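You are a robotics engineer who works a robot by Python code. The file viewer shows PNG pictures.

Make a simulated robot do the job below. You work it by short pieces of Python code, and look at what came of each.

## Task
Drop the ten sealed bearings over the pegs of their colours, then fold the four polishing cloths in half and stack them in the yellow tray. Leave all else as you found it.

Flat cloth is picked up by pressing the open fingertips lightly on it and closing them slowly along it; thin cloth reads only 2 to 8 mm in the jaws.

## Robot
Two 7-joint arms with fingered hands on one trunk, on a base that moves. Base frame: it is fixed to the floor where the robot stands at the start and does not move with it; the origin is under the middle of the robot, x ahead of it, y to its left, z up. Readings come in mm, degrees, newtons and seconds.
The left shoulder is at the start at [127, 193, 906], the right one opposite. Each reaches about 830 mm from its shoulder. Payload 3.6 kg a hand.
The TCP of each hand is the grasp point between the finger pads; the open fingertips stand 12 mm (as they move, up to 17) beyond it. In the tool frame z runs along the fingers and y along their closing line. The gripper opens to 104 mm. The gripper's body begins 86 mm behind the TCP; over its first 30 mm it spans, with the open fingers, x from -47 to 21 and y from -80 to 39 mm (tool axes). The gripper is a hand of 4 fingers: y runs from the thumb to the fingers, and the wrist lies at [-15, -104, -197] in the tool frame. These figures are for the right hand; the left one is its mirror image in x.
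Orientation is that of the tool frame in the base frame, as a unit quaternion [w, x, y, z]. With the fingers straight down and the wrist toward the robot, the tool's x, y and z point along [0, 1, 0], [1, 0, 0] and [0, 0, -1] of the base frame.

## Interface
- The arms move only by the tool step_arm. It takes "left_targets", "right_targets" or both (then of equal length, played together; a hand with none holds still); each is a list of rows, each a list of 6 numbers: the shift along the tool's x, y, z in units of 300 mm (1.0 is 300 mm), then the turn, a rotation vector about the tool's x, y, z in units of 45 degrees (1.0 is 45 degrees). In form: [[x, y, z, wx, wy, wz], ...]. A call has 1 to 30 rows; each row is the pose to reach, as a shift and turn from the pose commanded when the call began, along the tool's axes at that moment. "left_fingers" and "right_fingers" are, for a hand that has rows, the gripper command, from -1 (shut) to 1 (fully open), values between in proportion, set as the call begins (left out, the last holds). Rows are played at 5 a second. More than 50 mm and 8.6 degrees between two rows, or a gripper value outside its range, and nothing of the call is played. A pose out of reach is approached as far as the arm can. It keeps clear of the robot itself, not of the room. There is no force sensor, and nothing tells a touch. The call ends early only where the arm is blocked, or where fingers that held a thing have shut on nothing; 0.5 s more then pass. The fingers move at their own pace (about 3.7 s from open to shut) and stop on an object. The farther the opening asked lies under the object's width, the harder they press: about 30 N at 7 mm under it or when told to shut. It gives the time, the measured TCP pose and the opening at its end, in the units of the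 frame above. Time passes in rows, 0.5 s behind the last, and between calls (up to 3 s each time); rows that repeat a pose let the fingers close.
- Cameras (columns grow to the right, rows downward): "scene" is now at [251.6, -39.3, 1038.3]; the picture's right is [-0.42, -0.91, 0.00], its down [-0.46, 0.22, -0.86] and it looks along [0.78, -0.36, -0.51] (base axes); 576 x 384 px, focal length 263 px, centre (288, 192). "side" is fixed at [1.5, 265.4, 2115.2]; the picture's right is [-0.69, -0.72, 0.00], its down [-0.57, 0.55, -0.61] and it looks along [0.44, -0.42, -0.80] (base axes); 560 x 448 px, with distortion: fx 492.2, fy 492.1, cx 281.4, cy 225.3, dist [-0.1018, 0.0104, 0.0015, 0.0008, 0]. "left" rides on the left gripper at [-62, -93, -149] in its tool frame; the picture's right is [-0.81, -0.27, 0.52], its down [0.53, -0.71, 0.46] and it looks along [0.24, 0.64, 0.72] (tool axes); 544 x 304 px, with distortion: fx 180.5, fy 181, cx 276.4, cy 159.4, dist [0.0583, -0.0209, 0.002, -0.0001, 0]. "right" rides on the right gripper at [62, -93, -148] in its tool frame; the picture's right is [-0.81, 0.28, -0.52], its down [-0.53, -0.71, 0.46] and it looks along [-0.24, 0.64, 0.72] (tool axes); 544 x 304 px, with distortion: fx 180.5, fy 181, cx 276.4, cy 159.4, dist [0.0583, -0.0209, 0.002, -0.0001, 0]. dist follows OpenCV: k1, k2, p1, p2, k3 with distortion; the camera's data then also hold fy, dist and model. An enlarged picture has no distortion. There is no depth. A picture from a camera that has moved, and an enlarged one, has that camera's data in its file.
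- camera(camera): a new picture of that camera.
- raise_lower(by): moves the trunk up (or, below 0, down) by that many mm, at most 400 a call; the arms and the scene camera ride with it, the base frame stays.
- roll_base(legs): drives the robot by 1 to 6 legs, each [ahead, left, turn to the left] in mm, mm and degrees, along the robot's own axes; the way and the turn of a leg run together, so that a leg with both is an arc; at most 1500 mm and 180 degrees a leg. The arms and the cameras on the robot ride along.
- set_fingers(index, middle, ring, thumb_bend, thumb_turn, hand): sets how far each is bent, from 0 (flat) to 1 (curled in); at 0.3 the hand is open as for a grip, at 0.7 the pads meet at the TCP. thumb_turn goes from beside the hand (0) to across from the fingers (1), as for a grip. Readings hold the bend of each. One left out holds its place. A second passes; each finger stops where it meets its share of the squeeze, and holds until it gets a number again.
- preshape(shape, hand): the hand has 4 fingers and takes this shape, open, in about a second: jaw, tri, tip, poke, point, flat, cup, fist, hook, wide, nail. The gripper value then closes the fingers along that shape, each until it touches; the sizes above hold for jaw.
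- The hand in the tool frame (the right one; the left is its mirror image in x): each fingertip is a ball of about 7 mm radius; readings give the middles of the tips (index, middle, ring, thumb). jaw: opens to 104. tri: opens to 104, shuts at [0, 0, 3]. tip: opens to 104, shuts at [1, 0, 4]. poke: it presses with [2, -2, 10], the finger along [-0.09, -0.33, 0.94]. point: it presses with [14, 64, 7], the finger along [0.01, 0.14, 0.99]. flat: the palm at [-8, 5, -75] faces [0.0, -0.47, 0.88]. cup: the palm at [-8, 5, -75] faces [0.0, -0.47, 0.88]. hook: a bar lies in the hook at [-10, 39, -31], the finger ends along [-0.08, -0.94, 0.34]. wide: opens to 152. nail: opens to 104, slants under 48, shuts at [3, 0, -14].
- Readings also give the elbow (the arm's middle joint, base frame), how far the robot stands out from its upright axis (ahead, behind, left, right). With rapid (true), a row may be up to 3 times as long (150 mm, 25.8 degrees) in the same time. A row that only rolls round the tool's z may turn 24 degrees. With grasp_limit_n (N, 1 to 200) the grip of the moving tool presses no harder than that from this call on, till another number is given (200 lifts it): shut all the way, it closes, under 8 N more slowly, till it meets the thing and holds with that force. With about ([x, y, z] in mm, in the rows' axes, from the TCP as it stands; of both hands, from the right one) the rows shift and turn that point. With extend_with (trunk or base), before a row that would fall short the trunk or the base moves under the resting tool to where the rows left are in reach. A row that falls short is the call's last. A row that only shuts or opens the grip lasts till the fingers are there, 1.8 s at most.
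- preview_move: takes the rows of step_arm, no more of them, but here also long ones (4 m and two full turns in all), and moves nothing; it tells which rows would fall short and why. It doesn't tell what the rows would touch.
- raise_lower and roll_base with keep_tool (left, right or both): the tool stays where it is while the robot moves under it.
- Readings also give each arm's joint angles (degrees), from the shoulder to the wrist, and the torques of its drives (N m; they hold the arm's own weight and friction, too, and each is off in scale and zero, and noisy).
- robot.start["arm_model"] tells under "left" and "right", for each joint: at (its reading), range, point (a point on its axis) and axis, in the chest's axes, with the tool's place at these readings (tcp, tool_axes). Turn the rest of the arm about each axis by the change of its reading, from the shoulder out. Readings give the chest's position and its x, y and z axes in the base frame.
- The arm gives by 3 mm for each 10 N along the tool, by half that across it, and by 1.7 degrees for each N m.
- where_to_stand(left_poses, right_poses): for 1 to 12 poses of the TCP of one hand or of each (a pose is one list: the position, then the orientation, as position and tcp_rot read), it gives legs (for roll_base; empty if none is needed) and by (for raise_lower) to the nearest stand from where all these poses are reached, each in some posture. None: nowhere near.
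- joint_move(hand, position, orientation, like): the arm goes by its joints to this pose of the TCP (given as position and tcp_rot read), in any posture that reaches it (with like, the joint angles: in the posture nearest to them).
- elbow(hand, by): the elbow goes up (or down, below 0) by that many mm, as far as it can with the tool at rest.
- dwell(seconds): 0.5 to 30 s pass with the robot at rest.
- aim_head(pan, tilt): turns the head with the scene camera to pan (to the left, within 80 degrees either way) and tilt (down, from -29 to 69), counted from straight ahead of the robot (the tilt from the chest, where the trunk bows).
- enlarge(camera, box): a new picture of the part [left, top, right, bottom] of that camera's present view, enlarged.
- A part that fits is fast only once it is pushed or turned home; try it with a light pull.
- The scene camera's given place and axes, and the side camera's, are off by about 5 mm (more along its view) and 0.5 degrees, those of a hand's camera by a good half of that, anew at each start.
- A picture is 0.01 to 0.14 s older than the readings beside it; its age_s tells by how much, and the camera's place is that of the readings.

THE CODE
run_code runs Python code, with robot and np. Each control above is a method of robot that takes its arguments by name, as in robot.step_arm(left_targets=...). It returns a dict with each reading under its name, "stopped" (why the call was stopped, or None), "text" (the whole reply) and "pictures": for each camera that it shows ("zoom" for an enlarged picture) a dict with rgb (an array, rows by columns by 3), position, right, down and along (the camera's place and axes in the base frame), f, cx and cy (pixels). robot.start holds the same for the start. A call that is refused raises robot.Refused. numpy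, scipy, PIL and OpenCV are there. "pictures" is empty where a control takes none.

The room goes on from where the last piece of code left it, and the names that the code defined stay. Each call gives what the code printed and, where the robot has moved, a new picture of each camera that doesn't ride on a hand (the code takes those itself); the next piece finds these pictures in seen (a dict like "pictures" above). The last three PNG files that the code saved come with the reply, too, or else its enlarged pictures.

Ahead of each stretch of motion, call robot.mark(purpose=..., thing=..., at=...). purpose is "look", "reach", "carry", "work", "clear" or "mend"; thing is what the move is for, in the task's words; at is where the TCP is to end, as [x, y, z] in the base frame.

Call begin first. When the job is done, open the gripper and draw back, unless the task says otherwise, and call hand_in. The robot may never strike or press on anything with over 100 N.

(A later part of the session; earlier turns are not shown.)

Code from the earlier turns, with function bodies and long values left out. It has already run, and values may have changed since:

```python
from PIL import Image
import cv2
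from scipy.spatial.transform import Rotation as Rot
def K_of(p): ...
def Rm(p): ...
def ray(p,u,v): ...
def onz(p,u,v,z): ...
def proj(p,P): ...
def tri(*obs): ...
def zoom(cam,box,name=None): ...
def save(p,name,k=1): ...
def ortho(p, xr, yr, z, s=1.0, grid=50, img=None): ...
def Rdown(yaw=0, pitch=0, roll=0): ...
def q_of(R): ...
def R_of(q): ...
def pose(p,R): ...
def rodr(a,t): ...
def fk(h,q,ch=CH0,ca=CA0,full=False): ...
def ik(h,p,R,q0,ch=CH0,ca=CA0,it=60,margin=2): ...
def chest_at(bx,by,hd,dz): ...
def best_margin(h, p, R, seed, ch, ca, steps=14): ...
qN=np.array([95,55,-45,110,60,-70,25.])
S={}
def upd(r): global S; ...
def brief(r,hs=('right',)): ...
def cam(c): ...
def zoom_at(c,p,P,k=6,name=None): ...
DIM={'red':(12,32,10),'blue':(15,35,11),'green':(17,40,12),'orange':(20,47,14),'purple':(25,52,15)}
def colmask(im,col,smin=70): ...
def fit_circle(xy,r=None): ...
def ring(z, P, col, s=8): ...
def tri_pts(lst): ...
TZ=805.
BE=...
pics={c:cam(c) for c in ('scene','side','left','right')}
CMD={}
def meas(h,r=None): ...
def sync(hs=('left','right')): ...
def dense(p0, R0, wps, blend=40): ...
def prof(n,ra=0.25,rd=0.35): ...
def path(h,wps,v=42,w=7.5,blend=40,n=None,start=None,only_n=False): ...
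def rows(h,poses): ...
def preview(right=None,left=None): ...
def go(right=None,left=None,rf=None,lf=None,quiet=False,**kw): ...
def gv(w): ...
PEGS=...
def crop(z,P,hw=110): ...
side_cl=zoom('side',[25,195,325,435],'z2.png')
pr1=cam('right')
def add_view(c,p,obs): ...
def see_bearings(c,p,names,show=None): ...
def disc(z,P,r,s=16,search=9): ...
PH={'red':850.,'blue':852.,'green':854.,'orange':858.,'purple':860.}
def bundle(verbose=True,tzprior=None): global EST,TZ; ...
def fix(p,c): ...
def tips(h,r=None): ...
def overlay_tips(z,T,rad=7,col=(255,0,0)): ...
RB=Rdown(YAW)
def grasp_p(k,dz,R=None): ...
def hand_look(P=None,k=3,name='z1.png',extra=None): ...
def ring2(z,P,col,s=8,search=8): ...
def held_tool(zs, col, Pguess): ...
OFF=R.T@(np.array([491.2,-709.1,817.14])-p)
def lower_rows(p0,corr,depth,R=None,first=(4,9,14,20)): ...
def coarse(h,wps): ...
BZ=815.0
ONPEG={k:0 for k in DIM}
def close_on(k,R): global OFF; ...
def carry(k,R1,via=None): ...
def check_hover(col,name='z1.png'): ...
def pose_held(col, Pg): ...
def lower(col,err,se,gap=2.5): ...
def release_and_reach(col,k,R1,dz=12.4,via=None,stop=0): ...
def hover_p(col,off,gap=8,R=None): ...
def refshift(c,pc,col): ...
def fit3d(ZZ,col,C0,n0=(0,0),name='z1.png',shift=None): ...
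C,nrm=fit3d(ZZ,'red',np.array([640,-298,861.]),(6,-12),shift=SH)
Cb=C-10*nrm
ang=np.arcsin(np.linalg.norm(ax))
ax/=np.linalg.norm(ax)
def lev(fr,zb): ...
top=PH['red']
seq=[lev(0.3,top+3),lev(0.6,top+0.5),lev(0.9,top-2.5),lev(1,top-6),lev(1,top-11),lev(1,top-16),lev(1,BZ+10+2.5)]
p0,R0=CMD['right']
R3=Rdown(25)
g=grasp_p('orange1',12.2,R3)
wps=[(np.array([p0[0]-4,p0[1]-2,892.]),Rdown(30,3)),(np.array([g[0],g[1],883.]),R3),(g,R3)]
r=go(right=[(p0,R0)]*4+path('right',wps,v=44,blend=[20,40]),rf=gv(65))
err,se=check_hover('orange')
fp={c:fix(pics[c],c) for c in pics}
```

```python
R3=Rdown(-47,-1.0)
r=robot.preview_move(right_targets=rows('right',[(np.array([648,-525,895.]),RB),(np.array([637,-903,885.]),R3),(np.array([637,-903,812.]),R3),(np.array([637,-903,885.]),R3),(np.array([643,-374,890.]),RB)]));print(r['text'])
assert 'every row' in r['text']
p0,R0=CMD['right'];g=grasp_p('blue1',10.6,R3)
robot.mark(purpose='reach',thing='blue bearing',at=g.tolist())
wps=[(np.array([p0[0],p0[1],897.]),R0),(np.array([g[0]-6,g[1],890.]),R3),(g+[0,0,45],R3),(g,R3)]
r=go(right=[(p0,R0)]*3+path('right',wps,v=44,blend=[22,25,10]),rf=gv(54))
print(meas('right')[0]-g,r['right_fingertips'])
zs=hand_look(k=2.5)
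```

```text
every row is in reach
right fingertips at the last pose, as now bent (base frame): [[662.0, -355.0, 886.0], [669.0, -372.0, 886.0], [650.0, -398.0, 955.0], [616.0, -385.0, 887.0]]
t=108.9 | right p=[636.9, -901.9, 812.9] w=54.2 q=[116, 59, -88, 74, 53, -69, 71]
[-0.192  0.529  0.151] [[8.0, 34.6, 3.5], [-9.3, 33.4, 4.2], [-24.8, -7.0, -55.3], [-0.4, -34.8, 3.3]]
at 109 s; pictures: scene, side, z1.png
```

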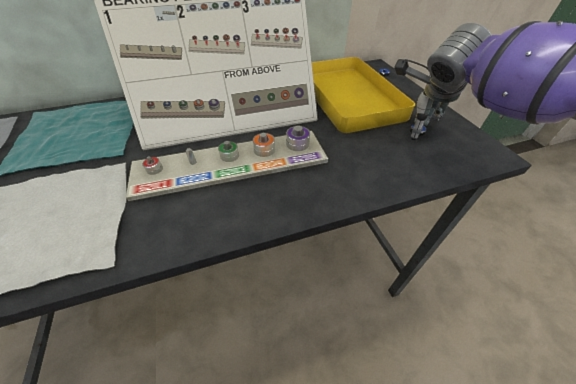

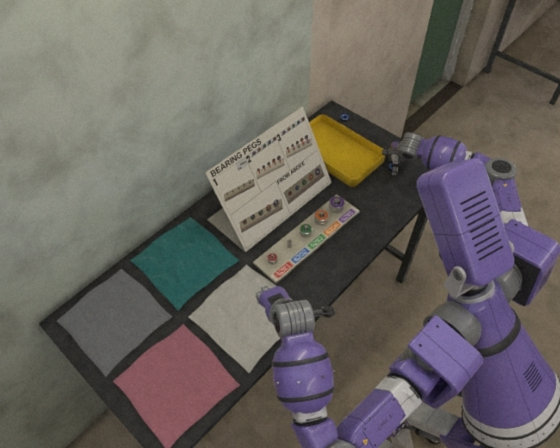

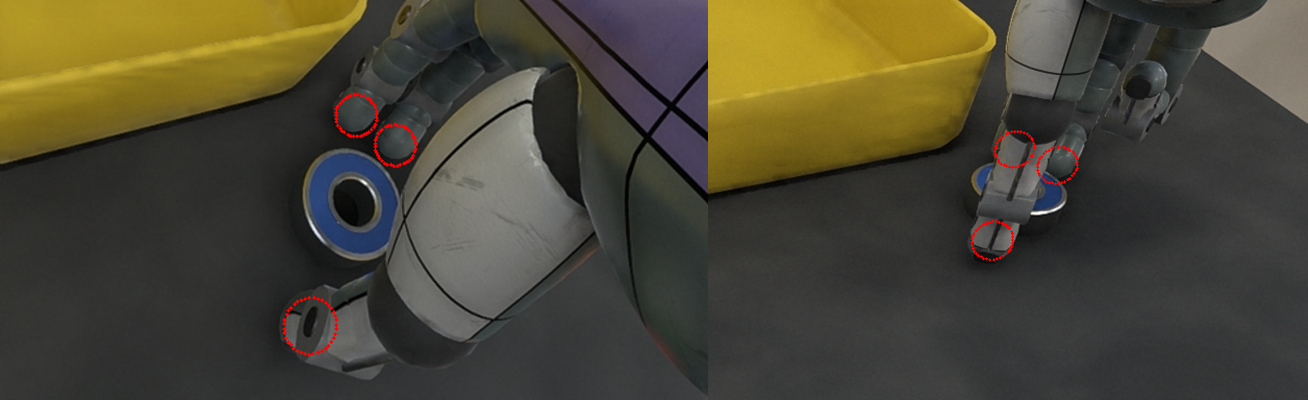

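```python
def close_on(k,R,F=12):
    global OFF
    col=k[:-1]
    r=go(right=[(CMD['right'][0],R)]*3,rf=-1,grasp_limit_n=F)
    p,Rr=meas('right');P=np.array([*BE[k],TZ+DIM[col][2]])
    z=fix(zoom_at('right',cam('right'),P,3),'right');o=ring2(z,P,col)
    T=np.array(r['right_fingertips']);print('  tips',T[[0,1,3]].tolist())
    if o is None or r['right_width']<DIM[col][1]-14 or r['right_width']>DIM[col][1]+3: 
        hand_look();raise RuntimeError('grip?')
    OFF=Rr.T@(o['c']-p);print('  off',OFF.round(2),'cov %.2f'%o['cov'],o['r'].round(2))
close_on('blue1',R3)
R4=Rdown(25,-1.0);hv=hover_p('blue',OFF,R=R4);p0=CMD['right'][0]
robot.mark(purpose='carry',thing='blue bearing',at=hv.tolist())
go(right=path('right',[(np.array([p0[0]-6,p0[1],893]),R3),(np.array([hv[0],hv[1],900]),R4),(hv,R4)],v=44,blend=[30,26]))
err,se=check_hover('blue')
```

```text
t=111.2 | right p=[636.7, -902.0, 812.9] w=25.4 q=[115, 59, -88, 74, 53, -69, 71]
  tips [[8.1, 18.1, 3.7], [-8.9, 19.9, 3.7], [0.0, -23.6, 3.7]]
  off [-1.58 -0.73 -0.23] cov 0.71 [15.89  9.39]
t=115.6 | right p=[644.3, -372.1, 868.6] w=25.4 q=[120, 12, -85, 74, 63, -64, 42]
   right bearing-peg [-0.99 -0.89 18.97] cov 0.71 [15.82  9.48] ref [[1.92, -0.51, 0.0], [1.75, -0.45, 0.0]]
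   scene bearing-peg [-1.09 -0.96 18.97] cov 0.34 [15.86  9.4 ] ref [[0.15, 0.07, 0.0], [0.17, 0.01, 0.0]]
   stereo [-0.88 -0.92 18.83] [0. 0.]
   err [-0.92 -0.91 18.89] servo [-0.44  0.7  -0.02]
at 116 s; pictures: scene, side, z1.png
```

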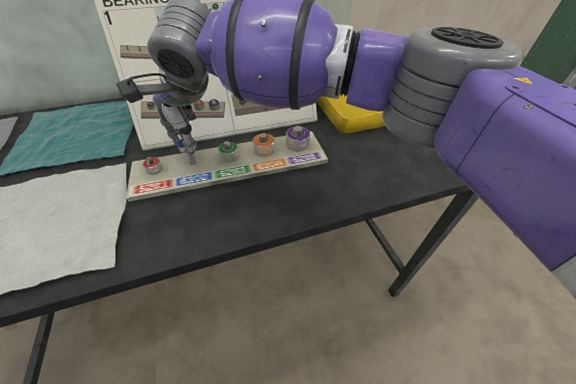

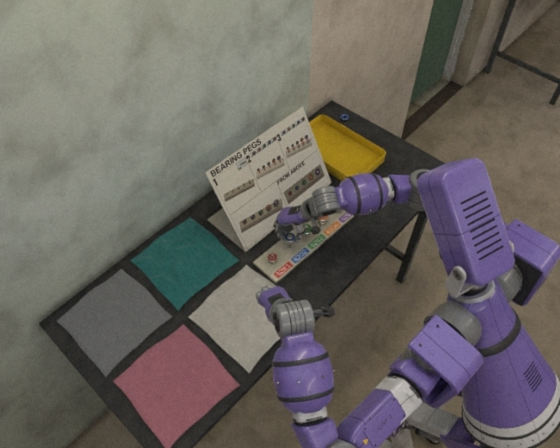

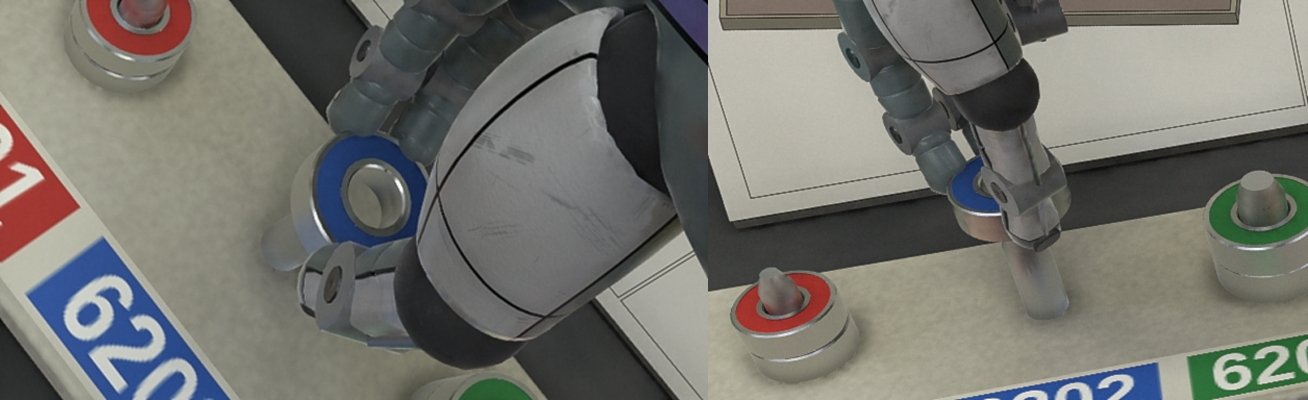

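```python
lower('blue',err,se)
zb=zoom('side',[340,270,560,448]);zb=fix(zb,'side');im=zb['rgb'].copy()
bx,by,_=S['robot x, y, heading']
for zz in (0,400,600,800,1000):
    for xx in range(-100,401,100):
        u,v=proj(zb,[bx+xx,by,zz])[0];cv2.circle(im,(int(u),int(v)),2,(0,255,255),-1);cv2.putText(im,'%d,%d'%(xx,zz),(int(u)+2,int(v)),0,0.3,(255,255,0),1)
Image.fromarray(im).resize((1120,890)).save('z1.png')
save(cam('left'),'z3.png',2);print(S['stands out'],S['chest position'])
```

```text
t=117.4 | right p=[645.2, -371.2, 828.4] w=25.4 q=[116, 12, -87, 73, 59, -61, 42]
   servo [-0.24  0.35  0.03] [[8.1, 18.1, 3.7], [-8.9, 19.9, 3.7], [-25.3, -3.9, -66.4], [0.5, -23.1, 2.4]]
   right [ 1.98 -0.37  0.  ] cov 0.51
   scene [0.25 0.09 0.  ] cov 0.32
[700.0, 280.0, 570.0, 290.0] [70.5, -442.8, 1085.0]
at 117 s; pictures: scene, side, z2.png, z1.png, z3.png
```

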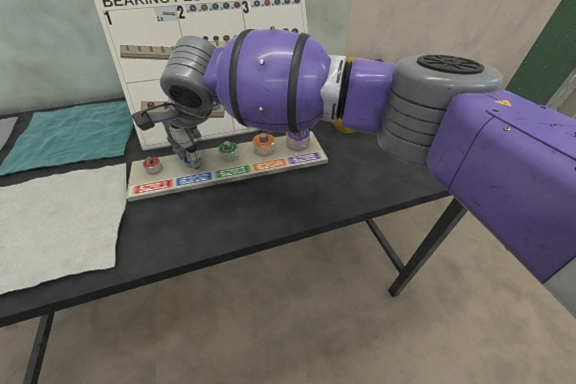

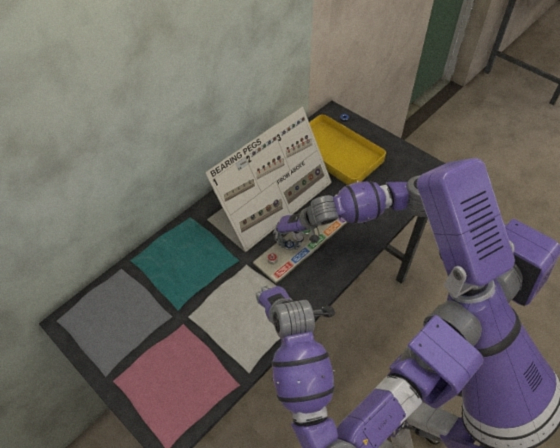

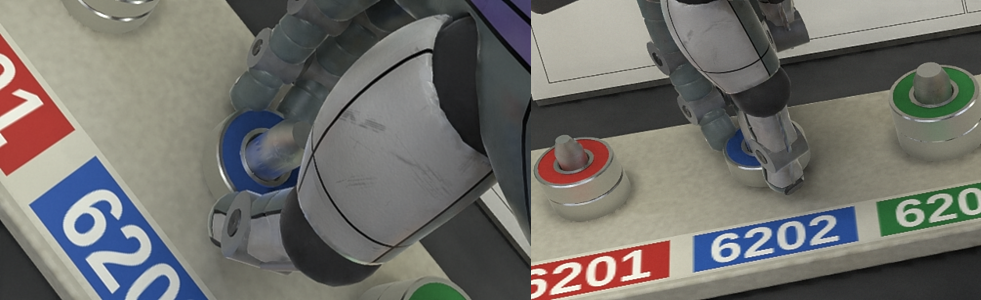

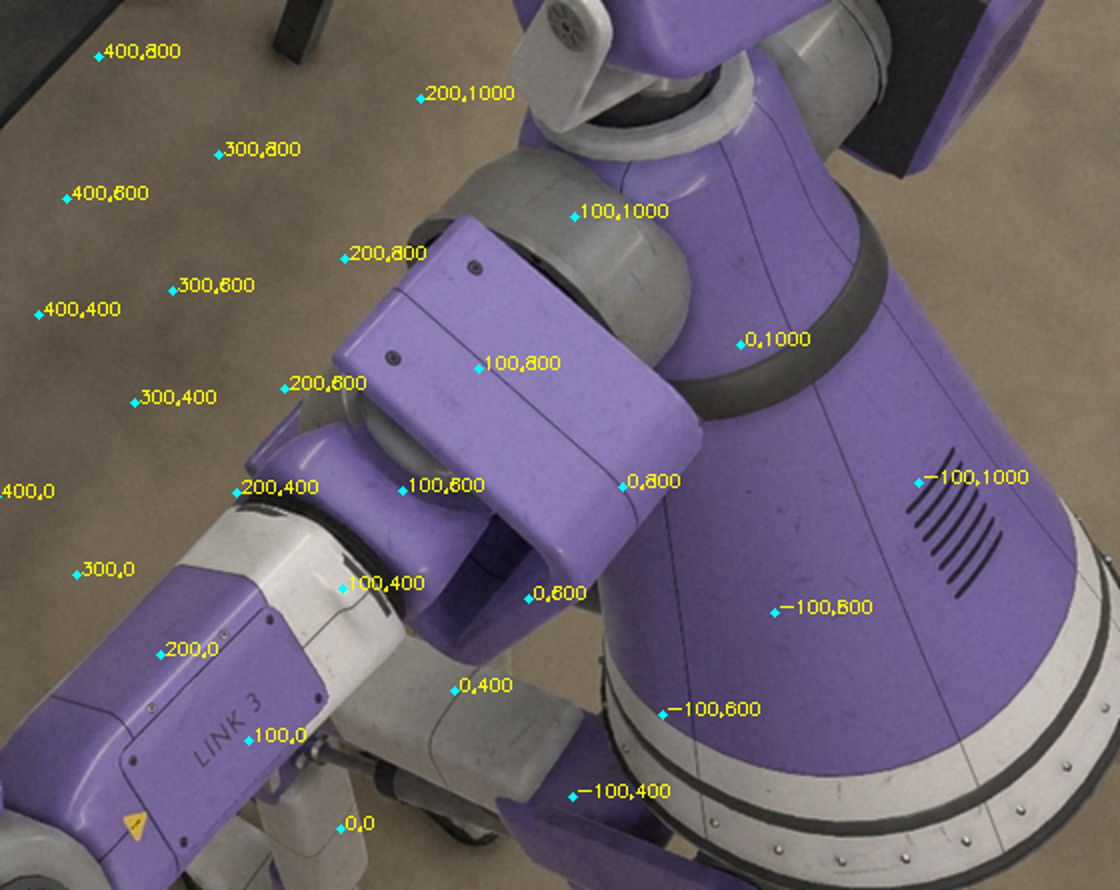

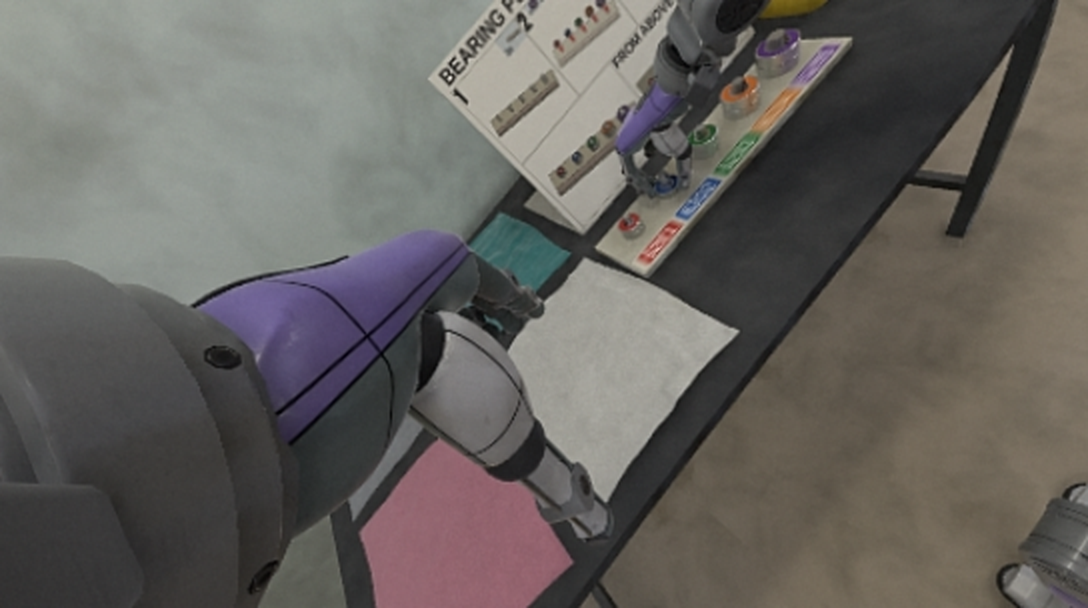

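```python
pl=fix(cam('left'),'left');sc=fix(cam('scene'),'scene')
print('right leg foot',onz(pl,478,118,0),onz(sc,395,296,0))
print('left wheel',onz(pl,498,290,40),onz(pl,535,243,40),onz(pl,512,270,150))
print('right wheel',onz(fp['right'],60,290,40),onz(fp['right'],20,250,150))
print('left leg',onz(fix(pr1,'right'),38,96,0))
print('table edge',onz(sc,528,168,802),onz(sc,0,318,802),onz(sc,300,234,802))
ch=np.array(S['chest position']);ca=np.array(S['chest axes']).T
def chest_for(dx,dy,dh,ch=None,ca=None):
    ch=np.array(S['chest position']) if ch is None else ch;ca=np.array(S['chest axes']).T if ca is None else ca
    b=np.array([*S['robot x, y, heading'][:2],0]);Rz=Rot.from_euler('z',dh,degrees=True).as_matrix()
    return b+[dx,dy,0]+Rz@(ch-b),Rz@ca
for st in [(260,-60,0),(280,-100,0),(250,-120,0),(240,-60,15),(220,-100,20),(200,-150,25)]:
    c_,a_=chest_for(*st)
    print(st,[ (yw,[int(x) for x in (lambda b:(b[0],b[1][3]))(best_margin('right',(946,-979,813),Rdown(yw),qN,c_,a_,8))]) for yw in (-35,-20)],
      [(yw,int(best_margin('right',(643,-374,860),Rdown(yw),qN,c_,a_,8)[0])) for yw in (25,40,55)])
```

```text
right leg foot [  509.096 -1020.914     0.   ] [  499.429 -1034.19      0.   ]
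left wheel [  91.219 -318.163   40.   ] [  96.094 -545.001   40.   ] [ 115.463 -383.316  150.   ]
right wheel [  81.59  -578.178   40.   ] [ 152.738 -403.793  150.   ]
left leg [423.894 275.516   0.   ]
table edge [  463.263 -1057.212   802.   ] [ 402.922 -110.122  802.   ] [ 428.156 -542.626  802.   ]
(260, -60, 0) [(-35, [52, 54]), (-20, [50, 52])] [(25, 20), (40, 19), (55, 20)]
(280, -100, 0) [(-35, [52, 69]), (-20, [58, 68])] [(25, 20), (40, 23), (55, 24)]
(250, -120, 0) [(-35, [53, 60]), (-20, [58, 60])] [(25, 19), (40, 24), (55, 28)]
(240, -60, 15) [(-35, [57, 59]), (-20, [55, 57])] [(25, 11), (40, 10), (55, 11)]
(220, -100, 20) [(-35, [58, 63]), (-20, [59, 61])] [(25, 17), (40, 16), (55, 17)]
(200, -150, 25) [(-35, [56, 66]), (-20, [63, 65])] [(25, 25), (40, 23), (55, 24)]
at 117 s; pictures: none, as the robot has not moved
```

```python
p0,R0=CMD['right'];R3=Rdown(-25,-1.0)
robot.mark(purpose='reach',thing='blue bearing',at=[946,-979,813])
go(right=[(p0,R0)]*3+path('right',[(np.array([p0[0],p0[1],900.]),R0),(np.array([600,-810,925.]),R3)],v=44,blend=22),rf=gv(54))
sc_before=fix(cam('scene'),'scene')
zq=fix(zoom_at('scene',sc_before,[645,-400,830],4,'z1.png'),'scene')
r=upd(robot.roll_base(legs=[[255,-95,0]]));brief(r,('left','right'));sync();print(r['robot x, y, heading'])
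p=fix(cam('right'),'right');save(p,'z2.png',2)
ob=see_bearings('right',p,['blue2']) 
```

```text
t=122.6 | right p=[599.6, -810.1, 925.5] w=54.0 q=[124, 66, -82, 97, 61, -78, 58]
t=124.8 | left p=[649.6, -191.5, 1039.8] w=103.6 q=[129, 94, -61, 123, 102, -82, 11] | right p=[851.2, -900.5, 925.0] w=54.0 q=[124, 66, -82, 97, 61, -78, 58]
[248.9, -535.6, 0.3]
blue2 [ 947.474 -976.46   813.135] [16.67] [1.86] bad
at 125 s; pictures: scene, side, z1.png, z2.png
```

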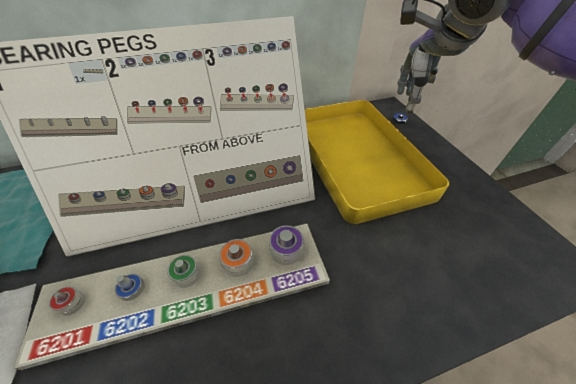

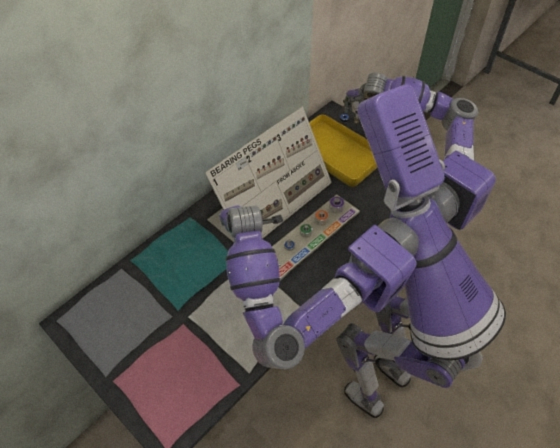

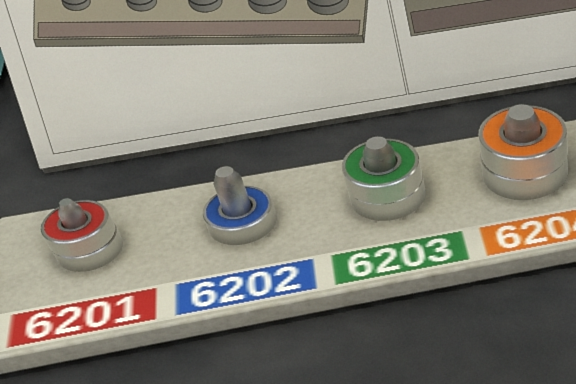

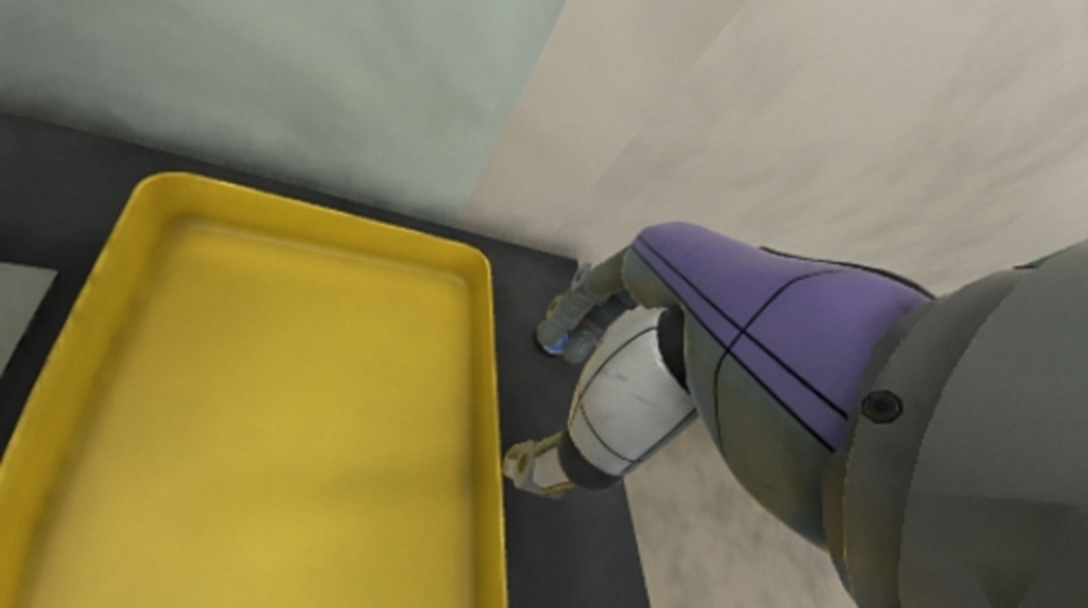

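```python
sc=fix(cam('scene'),'scene');P=np.array([*BE['blue2'],TZ+11]);o=ring2(fix(zoom_at('scene',sc,P,6),'scene'),P,'blue');print(o['c'],o['cov'],o['r'])
print({k:refshift('scene',sc,k).round(2).tolist() for k in ('blue','purple')})
BE['blue2']=tuple(o['c'][:2]);g=grasp_p('blue2',10.6,R3)
go(right=path('right',[(g+[0,0,95],R3),(g+[0,0,35],R3)],v=40,blend=45))
o=ring2(fix(zoom_at('right',cam('right'),P,4,'z1.png'),'right'),P,'blue');print(o['c'],o['cov'],o['r'])
o2=ring2(fix(zoom_at('scene',cam('scene'),P,6),'scene'),P,'blue');print(o2['c'],o2['cov'],o2['r'])
```

```text
[ 946.944 -980.689  813.135] 1.0048461159133055 [15.62   9.539]
scene [[0.59, -0.8, 0.0], [0.67, -0.94, 0.0]]
scene [[0.58, -1.01, 0.0], [0.67, -0.94, 0.0]]
{'blue': [0.63, -0.87, 0.0], 'purple': [0.62, -0.98, 0.0]}
t=126.4 | right p=[946.3, -980.9, 848.7] w=54.0 q=[117, 51, -83, 56, 65, -59, 36]
[ 948.115 -981.72   813.135] 1.0048461159133055 [15.73   9.429]
[ 947.024 -980.733  813.135] 0.9423184434945109 [15.567  9.608]
at 126 s; pictures: scene, side, z1.png
```

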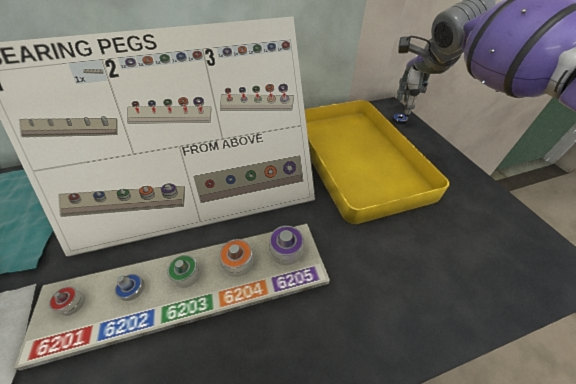

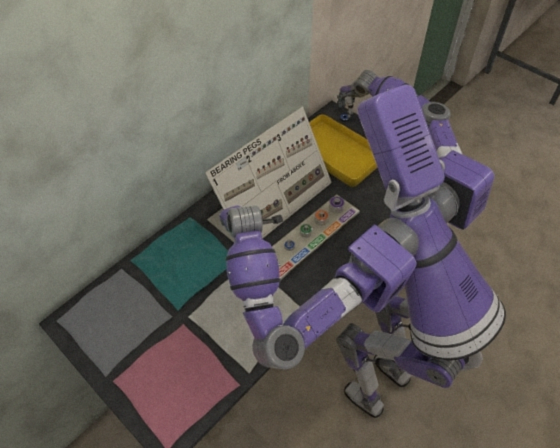

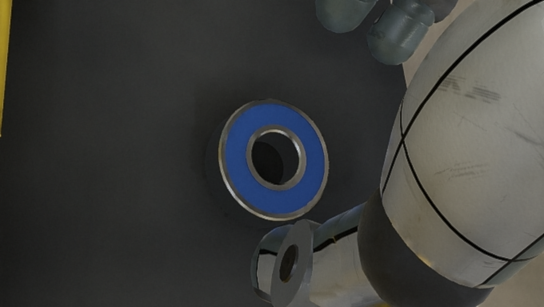

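```python
BE['blue2']=tuple(o['c'][:2]);g=grasp_p('blue2',10.6,R3)
go(right=path('right',[(g,R3)],v=20))
close_on('blue2',R3)
Image.fromarray(ortho(fix(side_cl,'side'),(350,1050),(-320,380),TZ+3,1.4,50)).save('z1.png')
```

```text
t=127.3 | right p=[947.6, -981.1, 813.3] w=54.0 q=[113, 50, -83, 54, 64, -55, 37]
t=129.6 | right p=[947.5, -981.3, 813.3] w=25.2 q=[113, 50, -83, 54, 64, -55, 37]
  tips [[8.6, 17.5, 4.4], [-8.9, 19.8, 4.3], [-1.2, -23.2, 2.8]]
  off [-1.71 -0.78  0.18] cov 0.73 [15.77  9.48]
at 130 s; pictures: scene, side, z1.png
```

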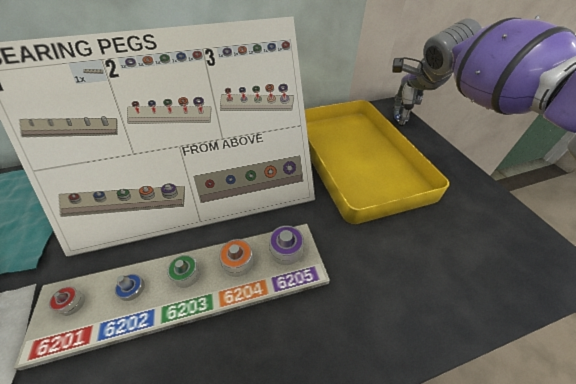

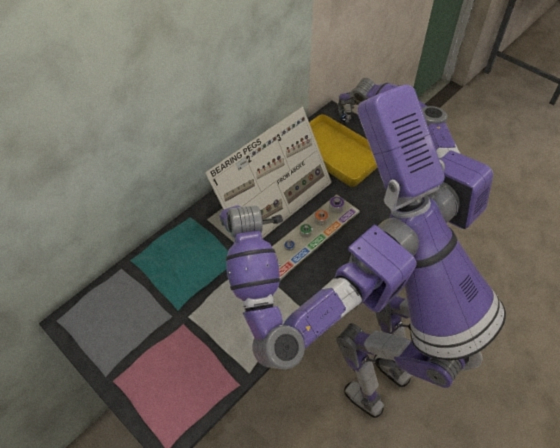

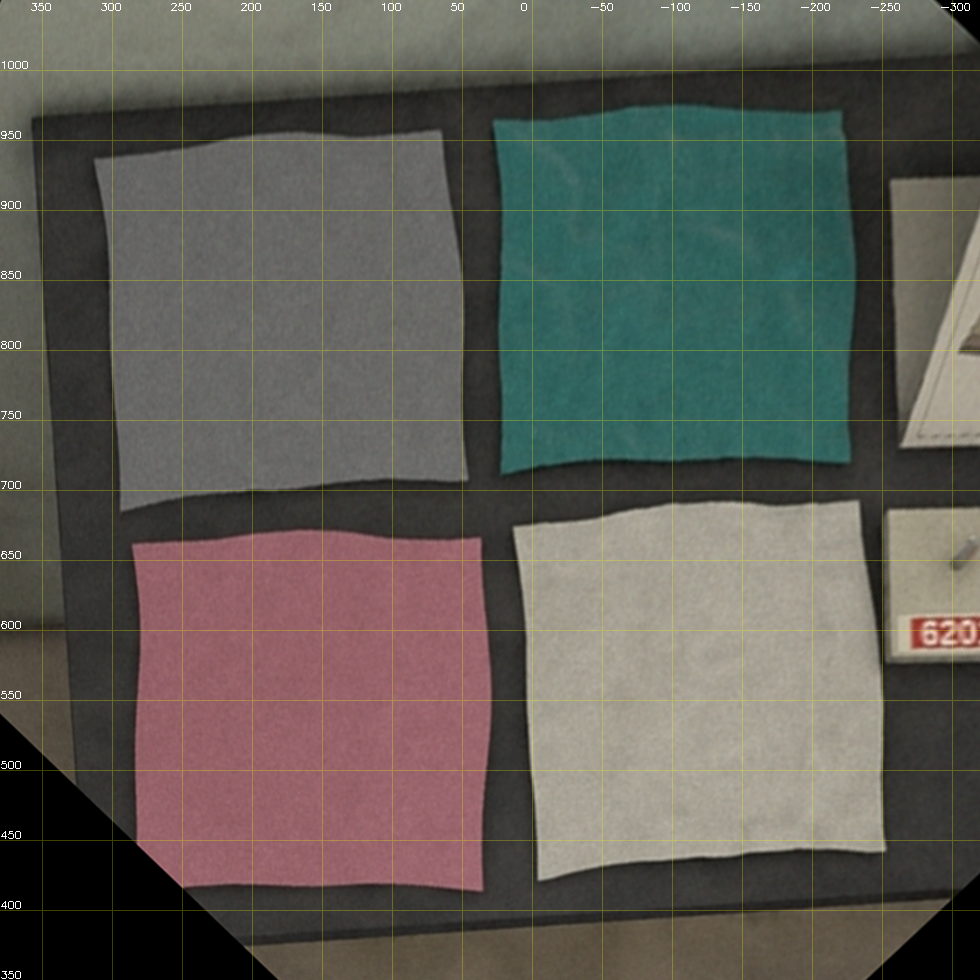

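```python
CHR=np.array([67.5,0,1083.]);pt_=np.radians(34.2);CAR=np.array([[np.cos(pt_),0,-np.sin(pt_)],[0,1,0],[np.sin(pt_),0,np.cos(pt_)]]).T
def chest_abs(bx,by,hd,dz=0):
    Rz=Rot.from_euler('z',hd,degrees=True).as_matrix();return np.array([bx,by,dz])+Rz@CHR,Rz@CAR
def bm(h,p,yw,st,seed=None):
    c_,a_=chest_abs(*st);b=best_margin(h,p,Rdown(yw),qN if seed is None else seed,c_,a_,10)
    return int(b[0]),b[1].round().astype(int).tolist(),fk(h,b[1],c_,a_,True)[2][3].round().astype(int).tolist()
for name,c,sts in [('white',(560,-122),[(30,-122,0),(70,-122,0),(60,-122,15)]),('tray',(839,-820),[(300,-800,0),(330,-760,0),(290,-780,15),(270,-760,25)]),('grey',(828,172),[(280,20,15),(260,30,25),(300,50,10)])]:
    for st in sts:
        print(name,st)
        for z in (815,1000):
            print('   z',z,'L',bm('left',(c[0]-100,c[1],z),-87,st),'R',bm('right',(c[0]+95,c[1],z),93,st))
```

```text
white (30, -122, 0)
   z 815 L (28, [80, 29, -47, 115, 73, -84, -21], [330, 205, 889]) R (37, [119, 14, -92, 48, 122, -67, -68], [422, -363, 1042])
   z 1000 L (32, [120, 35, -60, 111, 103, -80, -9], [386, 227, 1065]) R (32, [138, 11, -93, 41, 132, -82, -62], [418, -345, 1143])
white (70, -122, 0)
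   z 815 L (19, [70, 25, -39, 124, 67, -93, -18], [343, 188, 851]) R (45, [119, 23, -92, 67, 118, -61, -58], [452, -407, 1043])
   z 1000 L (23, [116, 34, -54, 120, 100, -83, -1], [425, 227, 1048]) R (34, [133, 20, -81, 62, 120, -80, -49], [453, -395, 1123])
white (60, -122, 15)
   z 815 L (35, [91, 17, -64, 109, 76, -78, -21], [329, 217, 915]) R (52, [112, 47, -82, 82, 110, -62, -51], [468, -426, 1026])
   z 1000 L (38, [126, 18, -69, 105, 106, -74, -13], [367, 233, 1094]) R (35, [134, 45, -82, 78, 119, -78, -43], [473, -416, 1117])
tray (300, -800, 0)
   z 815 L (32, [85, 28, -53, 112, 74, -80, -19], [617, -481, 905]) R (37, [119, 14, -92, 44, 123, -69, -71], [692, -1042, 1042])
   z 1000 L (35, [124, 32, -67, 108, 104, -76, -9], [662, -463, 1084]) R (30, [138, 11, -93, 37, 132, -85, -65], [688, -1022, 1142])
tray (330, -760, 0)
   z 815 L (28, [81, 21, -52, 115, 66, -85, -13], [645, -480, 879]) R (46, [116, 27, -85, 62, 116, -69, -65], [703, -1066, 1031])
   z 1000 L (32, [121, 25, -63, 111, 97, -78, 0], [708, -458, 1071]) R (32, [138, 24, -92, 57, 130, -81, -59], [702, -1054, 1142])
tray (290, -780, 15)
   z 815 L (34, [114, 11, -88, 93, 94, -56, -25], [609, -461, 1015]) R (46, [113, 44, -81, 65, 115, -69, -64], [705, -1069, 1028])
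   z 1000 L (32, [135, 10, -80, 89, 114, -67, -22], [610, -468, 1134]) R (32, [137, 41, -89, 60, 125, -83, -57], [707, -1058, 1130])
tray (270, -760, 25)
   z 815 L (14, [115, -8, -90, 74, 102, -57, -36], [568, -489, 1023]) R (44, [109, 59, -76, 68, 116, -70, -67], [697, -1054, 1030])
   z 1000 L (14, [143, -9, -89, 70, 129, -63, -37], [559, -498, 1168]) R (29, [141, 57, -93, 63, 125, -85, -59], [701, -1043, 1126])
grey (280, 20, 15)
   z 815 L (44, [106, 38, -76, 99, 102, -68, -47], [511, 457, 995]) R (37, [118, 15, -91, 45, 118, -61, -57], [721, -115, 1041])
   z 1000 L (36, [131, 37, -77, 95, 122, -78, -40], [525, 454, 1112]) R (34, [136, 11, -87, 38, 121, -79, -51], [714, -97, 1135])
grey (260, 30, 25)
   z 815 L (42, [117, 19, -90, 83, 113, -63, -56], [496, 436, 1032]) R (52, [115, 33, -83, 56, 111, -63, -53], [728, -124, 1030])
   z 1000 L (36, [134, 17, -81, 79, 124, -79, -48], [500, 427, 1126]) R (34, [135, 30, -85, 50, 118, -78, -47], [726, -109, 1128])
grey (300, 50, 10)
   z 815 L (34, [87, 38, -54, 110, 89, -79, -37], [533, 465, 931]) R (37, [119, 15, -92, 52, 117, -60, -55], [728, -123, 1042])
   z 1000 L (38, [131, 43, -75, 106, 119, -75, -31], [558, 485, 1107]) R (34, [134, 12, -81, 46, 117, -79, -48], [724, -107, 1128])
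at 130 s; pictures: none, as the robot has not moved
```

```python
def leg_to(x,y,hd):
    bx,by,bh=S['robot x, y, heading'];dh=hd-bh;t=np.radians(dh)
    d=Rot.from_euler('z',-bh,degrees=True).apply([x-bx,y-by,0])[:2]
    if abs(t)>1e-3:
        V=np.array([[np.sin(t),-(1-np.cos(t))],[1-np.cos(t),np.sin(t)]])/t;d=np.linalg.solve(V,d)
    return [float(d[0]),float(d[1]),float(dh)]
p0,R0=CMD['right'];R4=Rdown(3,-1.0)
robot.mark(purpose='carry',thing='blue bearing',at=[644,-373,869])
go(right=path('right',[(np.array([p0[0]-4,p0[1],905.]),R0),(np.array([760,-900,962.]),R4)],v=42,blend=35))
print(S['right_fingertips'])
lg=leg_to(50,-122,12);print(lg)
r=upd(robot.roll_base(legs=[lg]));brief(r,('left','right'));sync();print(r['robot x, y, heading'],r['right_fingertips'])
r=upd(robot.aim_head(pan=-22,tilt=48))
save(cam('right'),'z1.png',2)
```

```text
t=132.0 | right p=[759.7, -899.5, 962.1] w=25.2 q=[125, 83, -74, 112, 80, -73, 27]
[[8.6, 17.5, 4.4], [-8.9, 19.8, 4.3], [-25.1, -5.1, -64.8], [0.4, -23.1, 2.9]]
[-154.1890576561609, 433.53343873514604, 11.7]
t=136.3 | left p=[373.6, 290.9, 1039.8] w=103.6 q=[130, 94, -61, 123, 102, -82, 12] | right p=[622.2, -381.6, 962.1] w=25.2 q=[124, 83, -74, 112, 80, -73, 27]
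[50.2, -123.5, 12.2] [[9.0, 18.3, 5.7], [-8.9, 19.8, 4.3], [-25.7, -4.6, -64.7], [0.4, -23.1, 2.9]]
at 137 s; pictures: scene, side, z1.png
```

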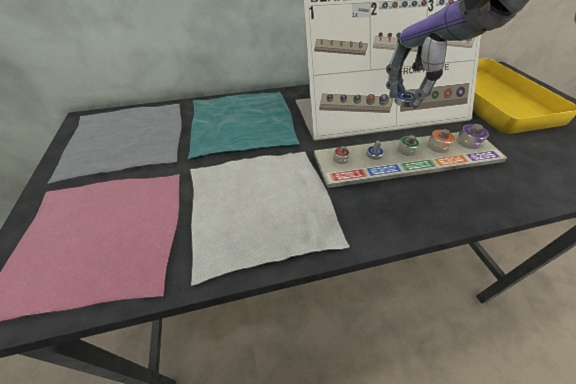

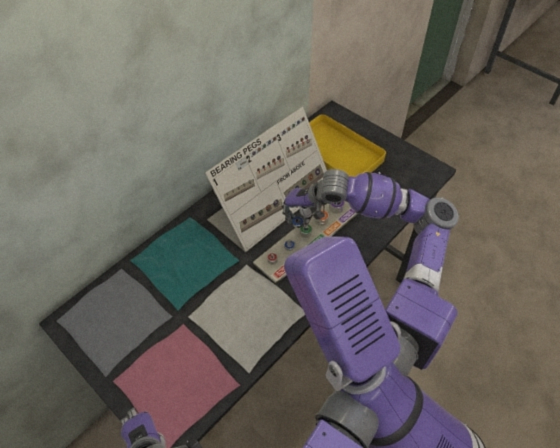

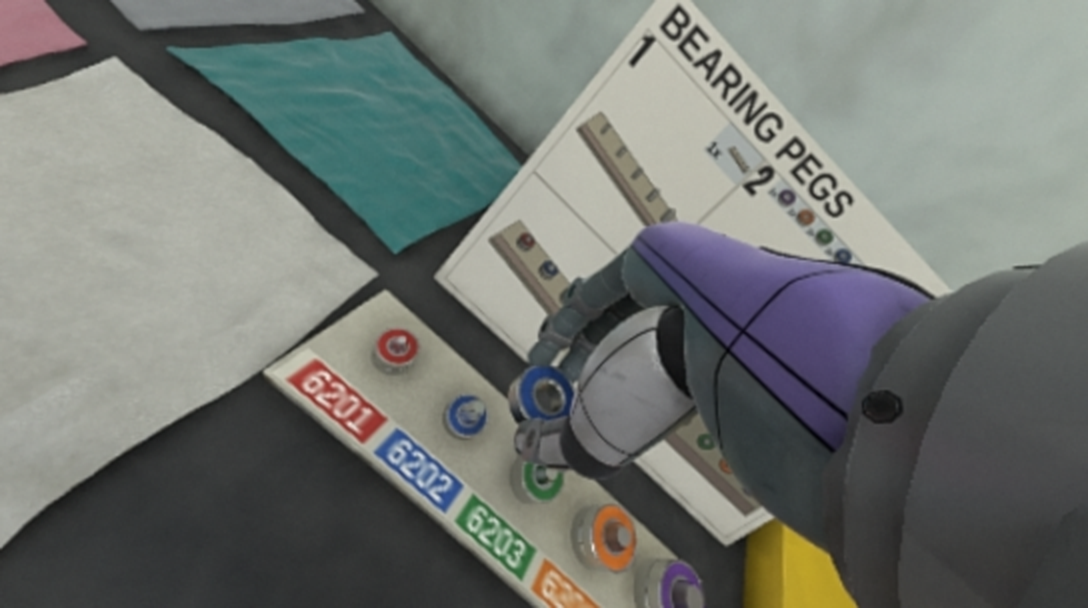

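```python
sc_cl=fix(zoom('scene',[0,80,360,320]),'scene')
print(refshift('right',fix(cam('right'),'right'),'blue'),refshift('scene',fix(cam('scene'),'scene'),'blue'))
R4=Rdown(15,-1.0);hv=hover_p('blue',OFF,R=R4)
go(right=path('right',[(hv+[0,0,35],R4),(hv,R4)],v=30,blend=25))
err,se=check_hover('blue')
Image.fromarray(ortho(sc_cl,(350,1050),(-320,380),TZ+3,1.4,50)).save('z2.png')
```

```text
right [[1.77, 0.05, 0.0], [1.59, 0.02, 0.0]]
scene [[1.5, 0.68, 0.0], [1.49, 0.7, 0.0]]
[1.679 0.031 0.   ] [1.496 0.689 0.   ]
t=138.7 | right p=[645.1, -373.0, 868.5] w=25.8 q=[113, 81, -79, 110, 72, -58, 30]
   right bearing-peg [-0.78 -1.74 18.47] cov 0.68 [15.77  9.45] ref [[1.91, -0.08, 0.0], [1.65, 0.13, 0.0]]
   scene bearing-peg [-0.57 -1.89 18.47] cov 0.63 [15.69  9.66] ref [[1.49, 0.64, 0.0], [1.49, 0.64, 0.0]]
   stereo [-0.96 -1.65 18.77] [0.02 0.02]
   err [-0.88 -1.69 18.65] servo [ 0.03 -0.31 -0.52]
at 139 s; pictures: scene, side, z1.png, z2.png
```

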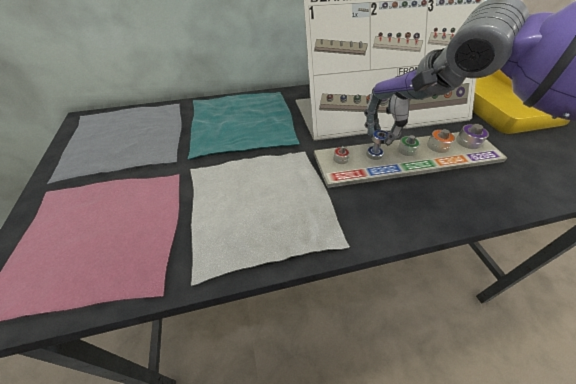

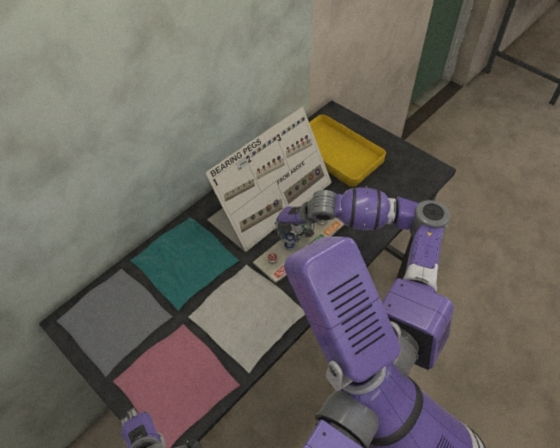

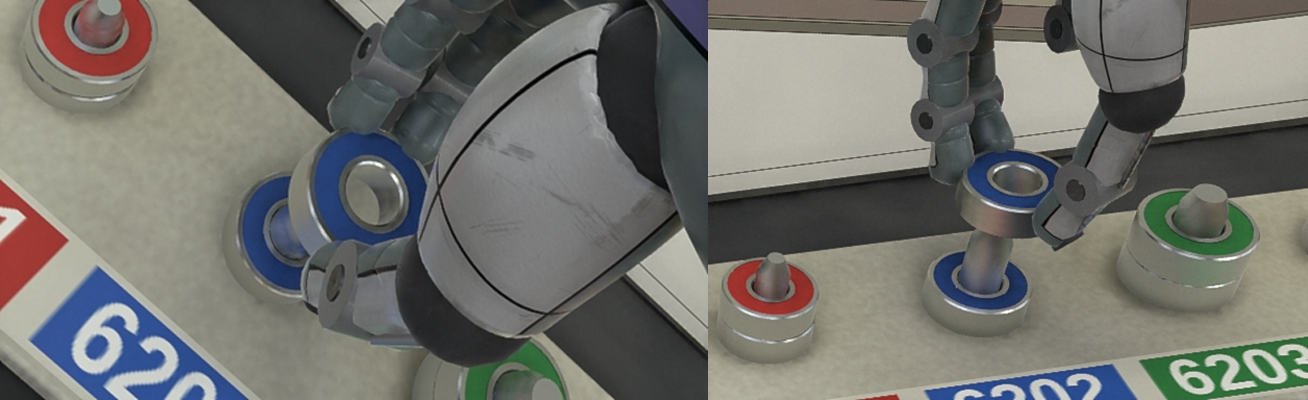

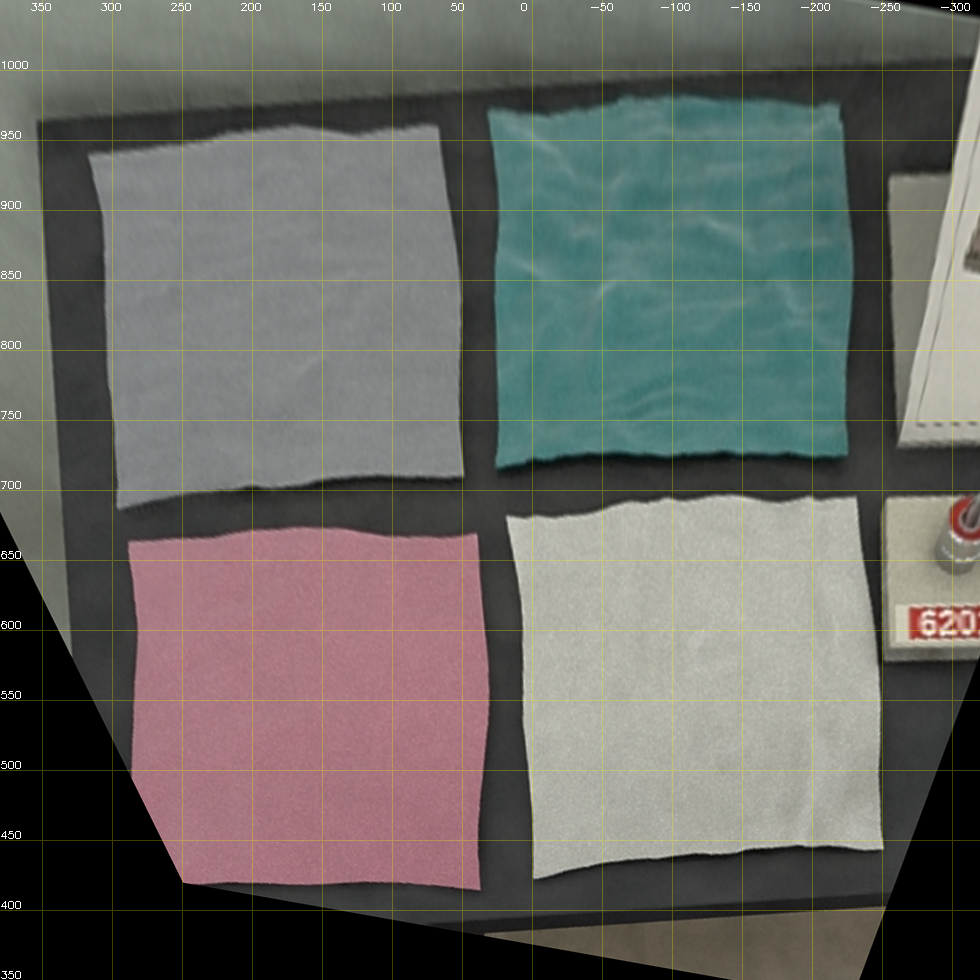

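```python
lower('blue',err,se)
def cloth_frame(pn,pf):
    pn=np.array(pn,float);pf=np.array(pf,float);d=pf-pn;return np.degrees(np.arctan2(d[1],d[0]))
PL=np.array([461,-124.5]);PR=np.array([660,-110.8]);a_=cloth_frame(PL,PR);print(a_)
RL=Rdown(a_-90);RR=Rdown(a_+90)
p0,R0=CMD['right']
wr=[(np.array([p0[0]-5,p0[1],910.]),R0),(np.r_[PR,895],RR),(np.r_[PR,835],RR)]
wl=[(np.r_[PL+[0,20],930],RL),(np.r_[PL,835],RL)]
n=max(path('right',wr,only_n=True),path('left',wl,only_n=True));print(n)
r=preview(right=path('right',wr,n=n),left=path('left',wl,n=n))
```

```text
t=140.2 | right p=[646.2, -371.6, 839.3] w=25.8 q=[110, 80, -81, 109, 68, -54, 32]
   servo [ 0.23 -0.44 -0.71] [[8.6, 18.5, 3.6], [-9.2, 19.8, 2.9], [-25.7, -4.6, -64.7], [-1.3, -22.8, 3.5]]
   right [ 1.68 -0.29  0.  ] cov 0.60
   scene [1.6  0.35 0.  ] cov 0.54
3.9382693130841426
19
every row is in reach
left fingertips at the last pose, as now bent (base frame): [[460.0, -183.0, 832.0], [477.0, -183.0, 831.0], [494.0, -183.0, 835.0], [457.0, -66.0, 833.0]]
right fingertips at the last pose, as now bent (base frame): [[650.0, -94.0, 831.0], [668.0, -90.0, 832.0], [686.0, -114.0, 900.0], [663.0, -134.0, 832.0]]
at 140 s; pictures: scene, side, z2.png
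```

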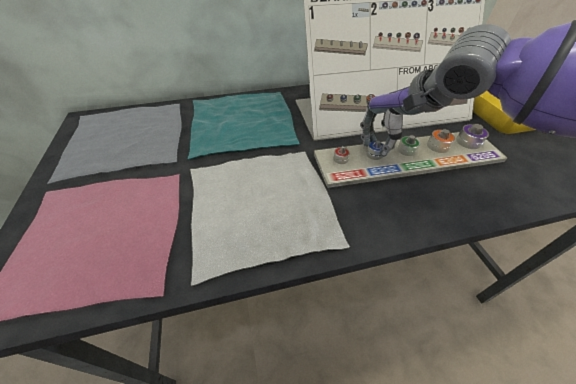

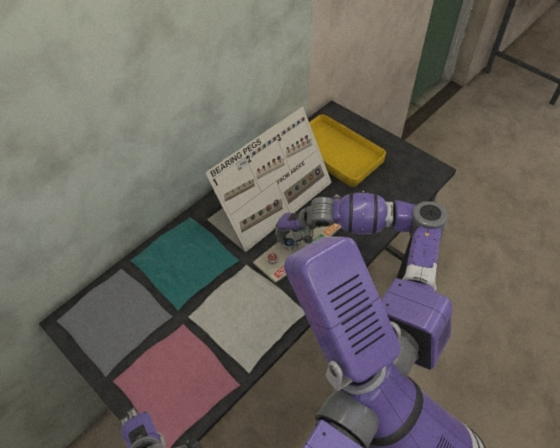

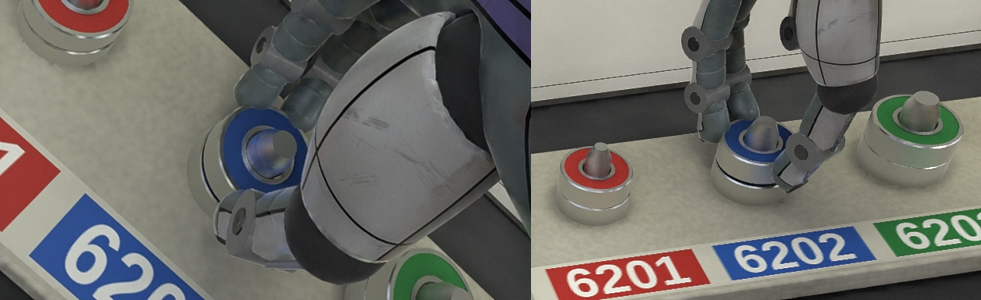

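```python
robot.mark(purpose='clear',thing='blue bearing',at=[641,-372,910])
r=upd(robot.preshape(shape='jaw',hand='right'));print(r['right_width'],r['right_fingertips'])
robot.mark(purpose='reach',thing='white polishing cloth',at=[660,-111,813])
wr=[(np.array([p0[0]-5,p0[1],915.]),R0),(np.r_[PR,900],RR),(np.r_[PR,830],RR)]
wl=[(np.r_[PL+[0,20],930],RL),(np.r_[PL,830],RL)]
n=max(path('right',wr,blend=[22,40],only_n=True),path('left',wl,only_n=True))
r=go(right=path('right',wr,blend=[22,40],n=n),left=path('left',wl,n=n),rf=gv(52),lf=gv(52),grasp_limit_n=200)
for h in ('left','right'): print(h,r[h+'_elbow'],r[h+'_fingertips'],r[h+'_joint torques'],meas(h)[0]-CMD[h][0])
def views(name='z1.png',P=None,k=2.0):
    ims=[]
    for c in ('left','right'):
        p=cam(c);z=zoom_at(c,p,meas(c)[0]-[0,0,20],k);ims.append(cv2.resize(z['rgb'],(640,360),interpolation=cv2.INTER_CUBIC))
    P=(meas('left')[0]+meas('right')[0])/2-[0,0,20] if P is None else P
    row=[]
    for c,kk in (('scene',2.2),('side',4)):
        z=zoom_at(c,cam(c),P,kk);im=z['rgb'];h_=int(640*im.shape[0]/im.shape[1]);im=cv2.resize(im,(640,h_),interpolation=cv2.INTER_CUBIC);row.append(im[(h_-426)//2:][:426])
    Image.fromarray(np.vstack([np.hstack(ims),np.hstack(row)])).save(name)
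views()
sc=fix(cam('scene'),'scene');zoom_at('scene',sc,[645,-450,830],3,'z2.png');
```

```text
98.0 [[6.0, 54.9, 3.9], [-10.9, 55.3, 4.7], [-26.9, 52.6, 2.3], [-0.1, -56.3, 2.7]]
t=145.5 | left p=[461.9, -125.1, 829.6] w=51.8 q=[110, 25, -83, 111, 88, -60, -16] | right p=[660.4, -111.1, 830.4] w=51.2 q=[111, 37, -76, 74, 107, -68, -52]
left [354.0, 244.0, 1005.0] [[-5.9, 33.0, 4.6], [11.7, 32.6, 3.0], [27.0, 34.1, 0.0], [0.3, -34.6, 1.8]] [14.47, -0.11, 8.91, 1.5, 0.12, 0.81, 0.13] [ 0.9 -0.6 -0.4]
right [465.0, -405.0, 1021.0] [[6.4, 33.4, 4.0], [-11.4, 33.4, 3.0], [-27.1, 33.9, -0.9], [-0.3, -33.7, 2.7]] [17.55, 0.91, 6.84, 1.4, 0.53, 0.37, 0.04] [ 0.4 -0.3  0.4]
at 146 s; pictures: scene, side, z1.png, z2.png
```

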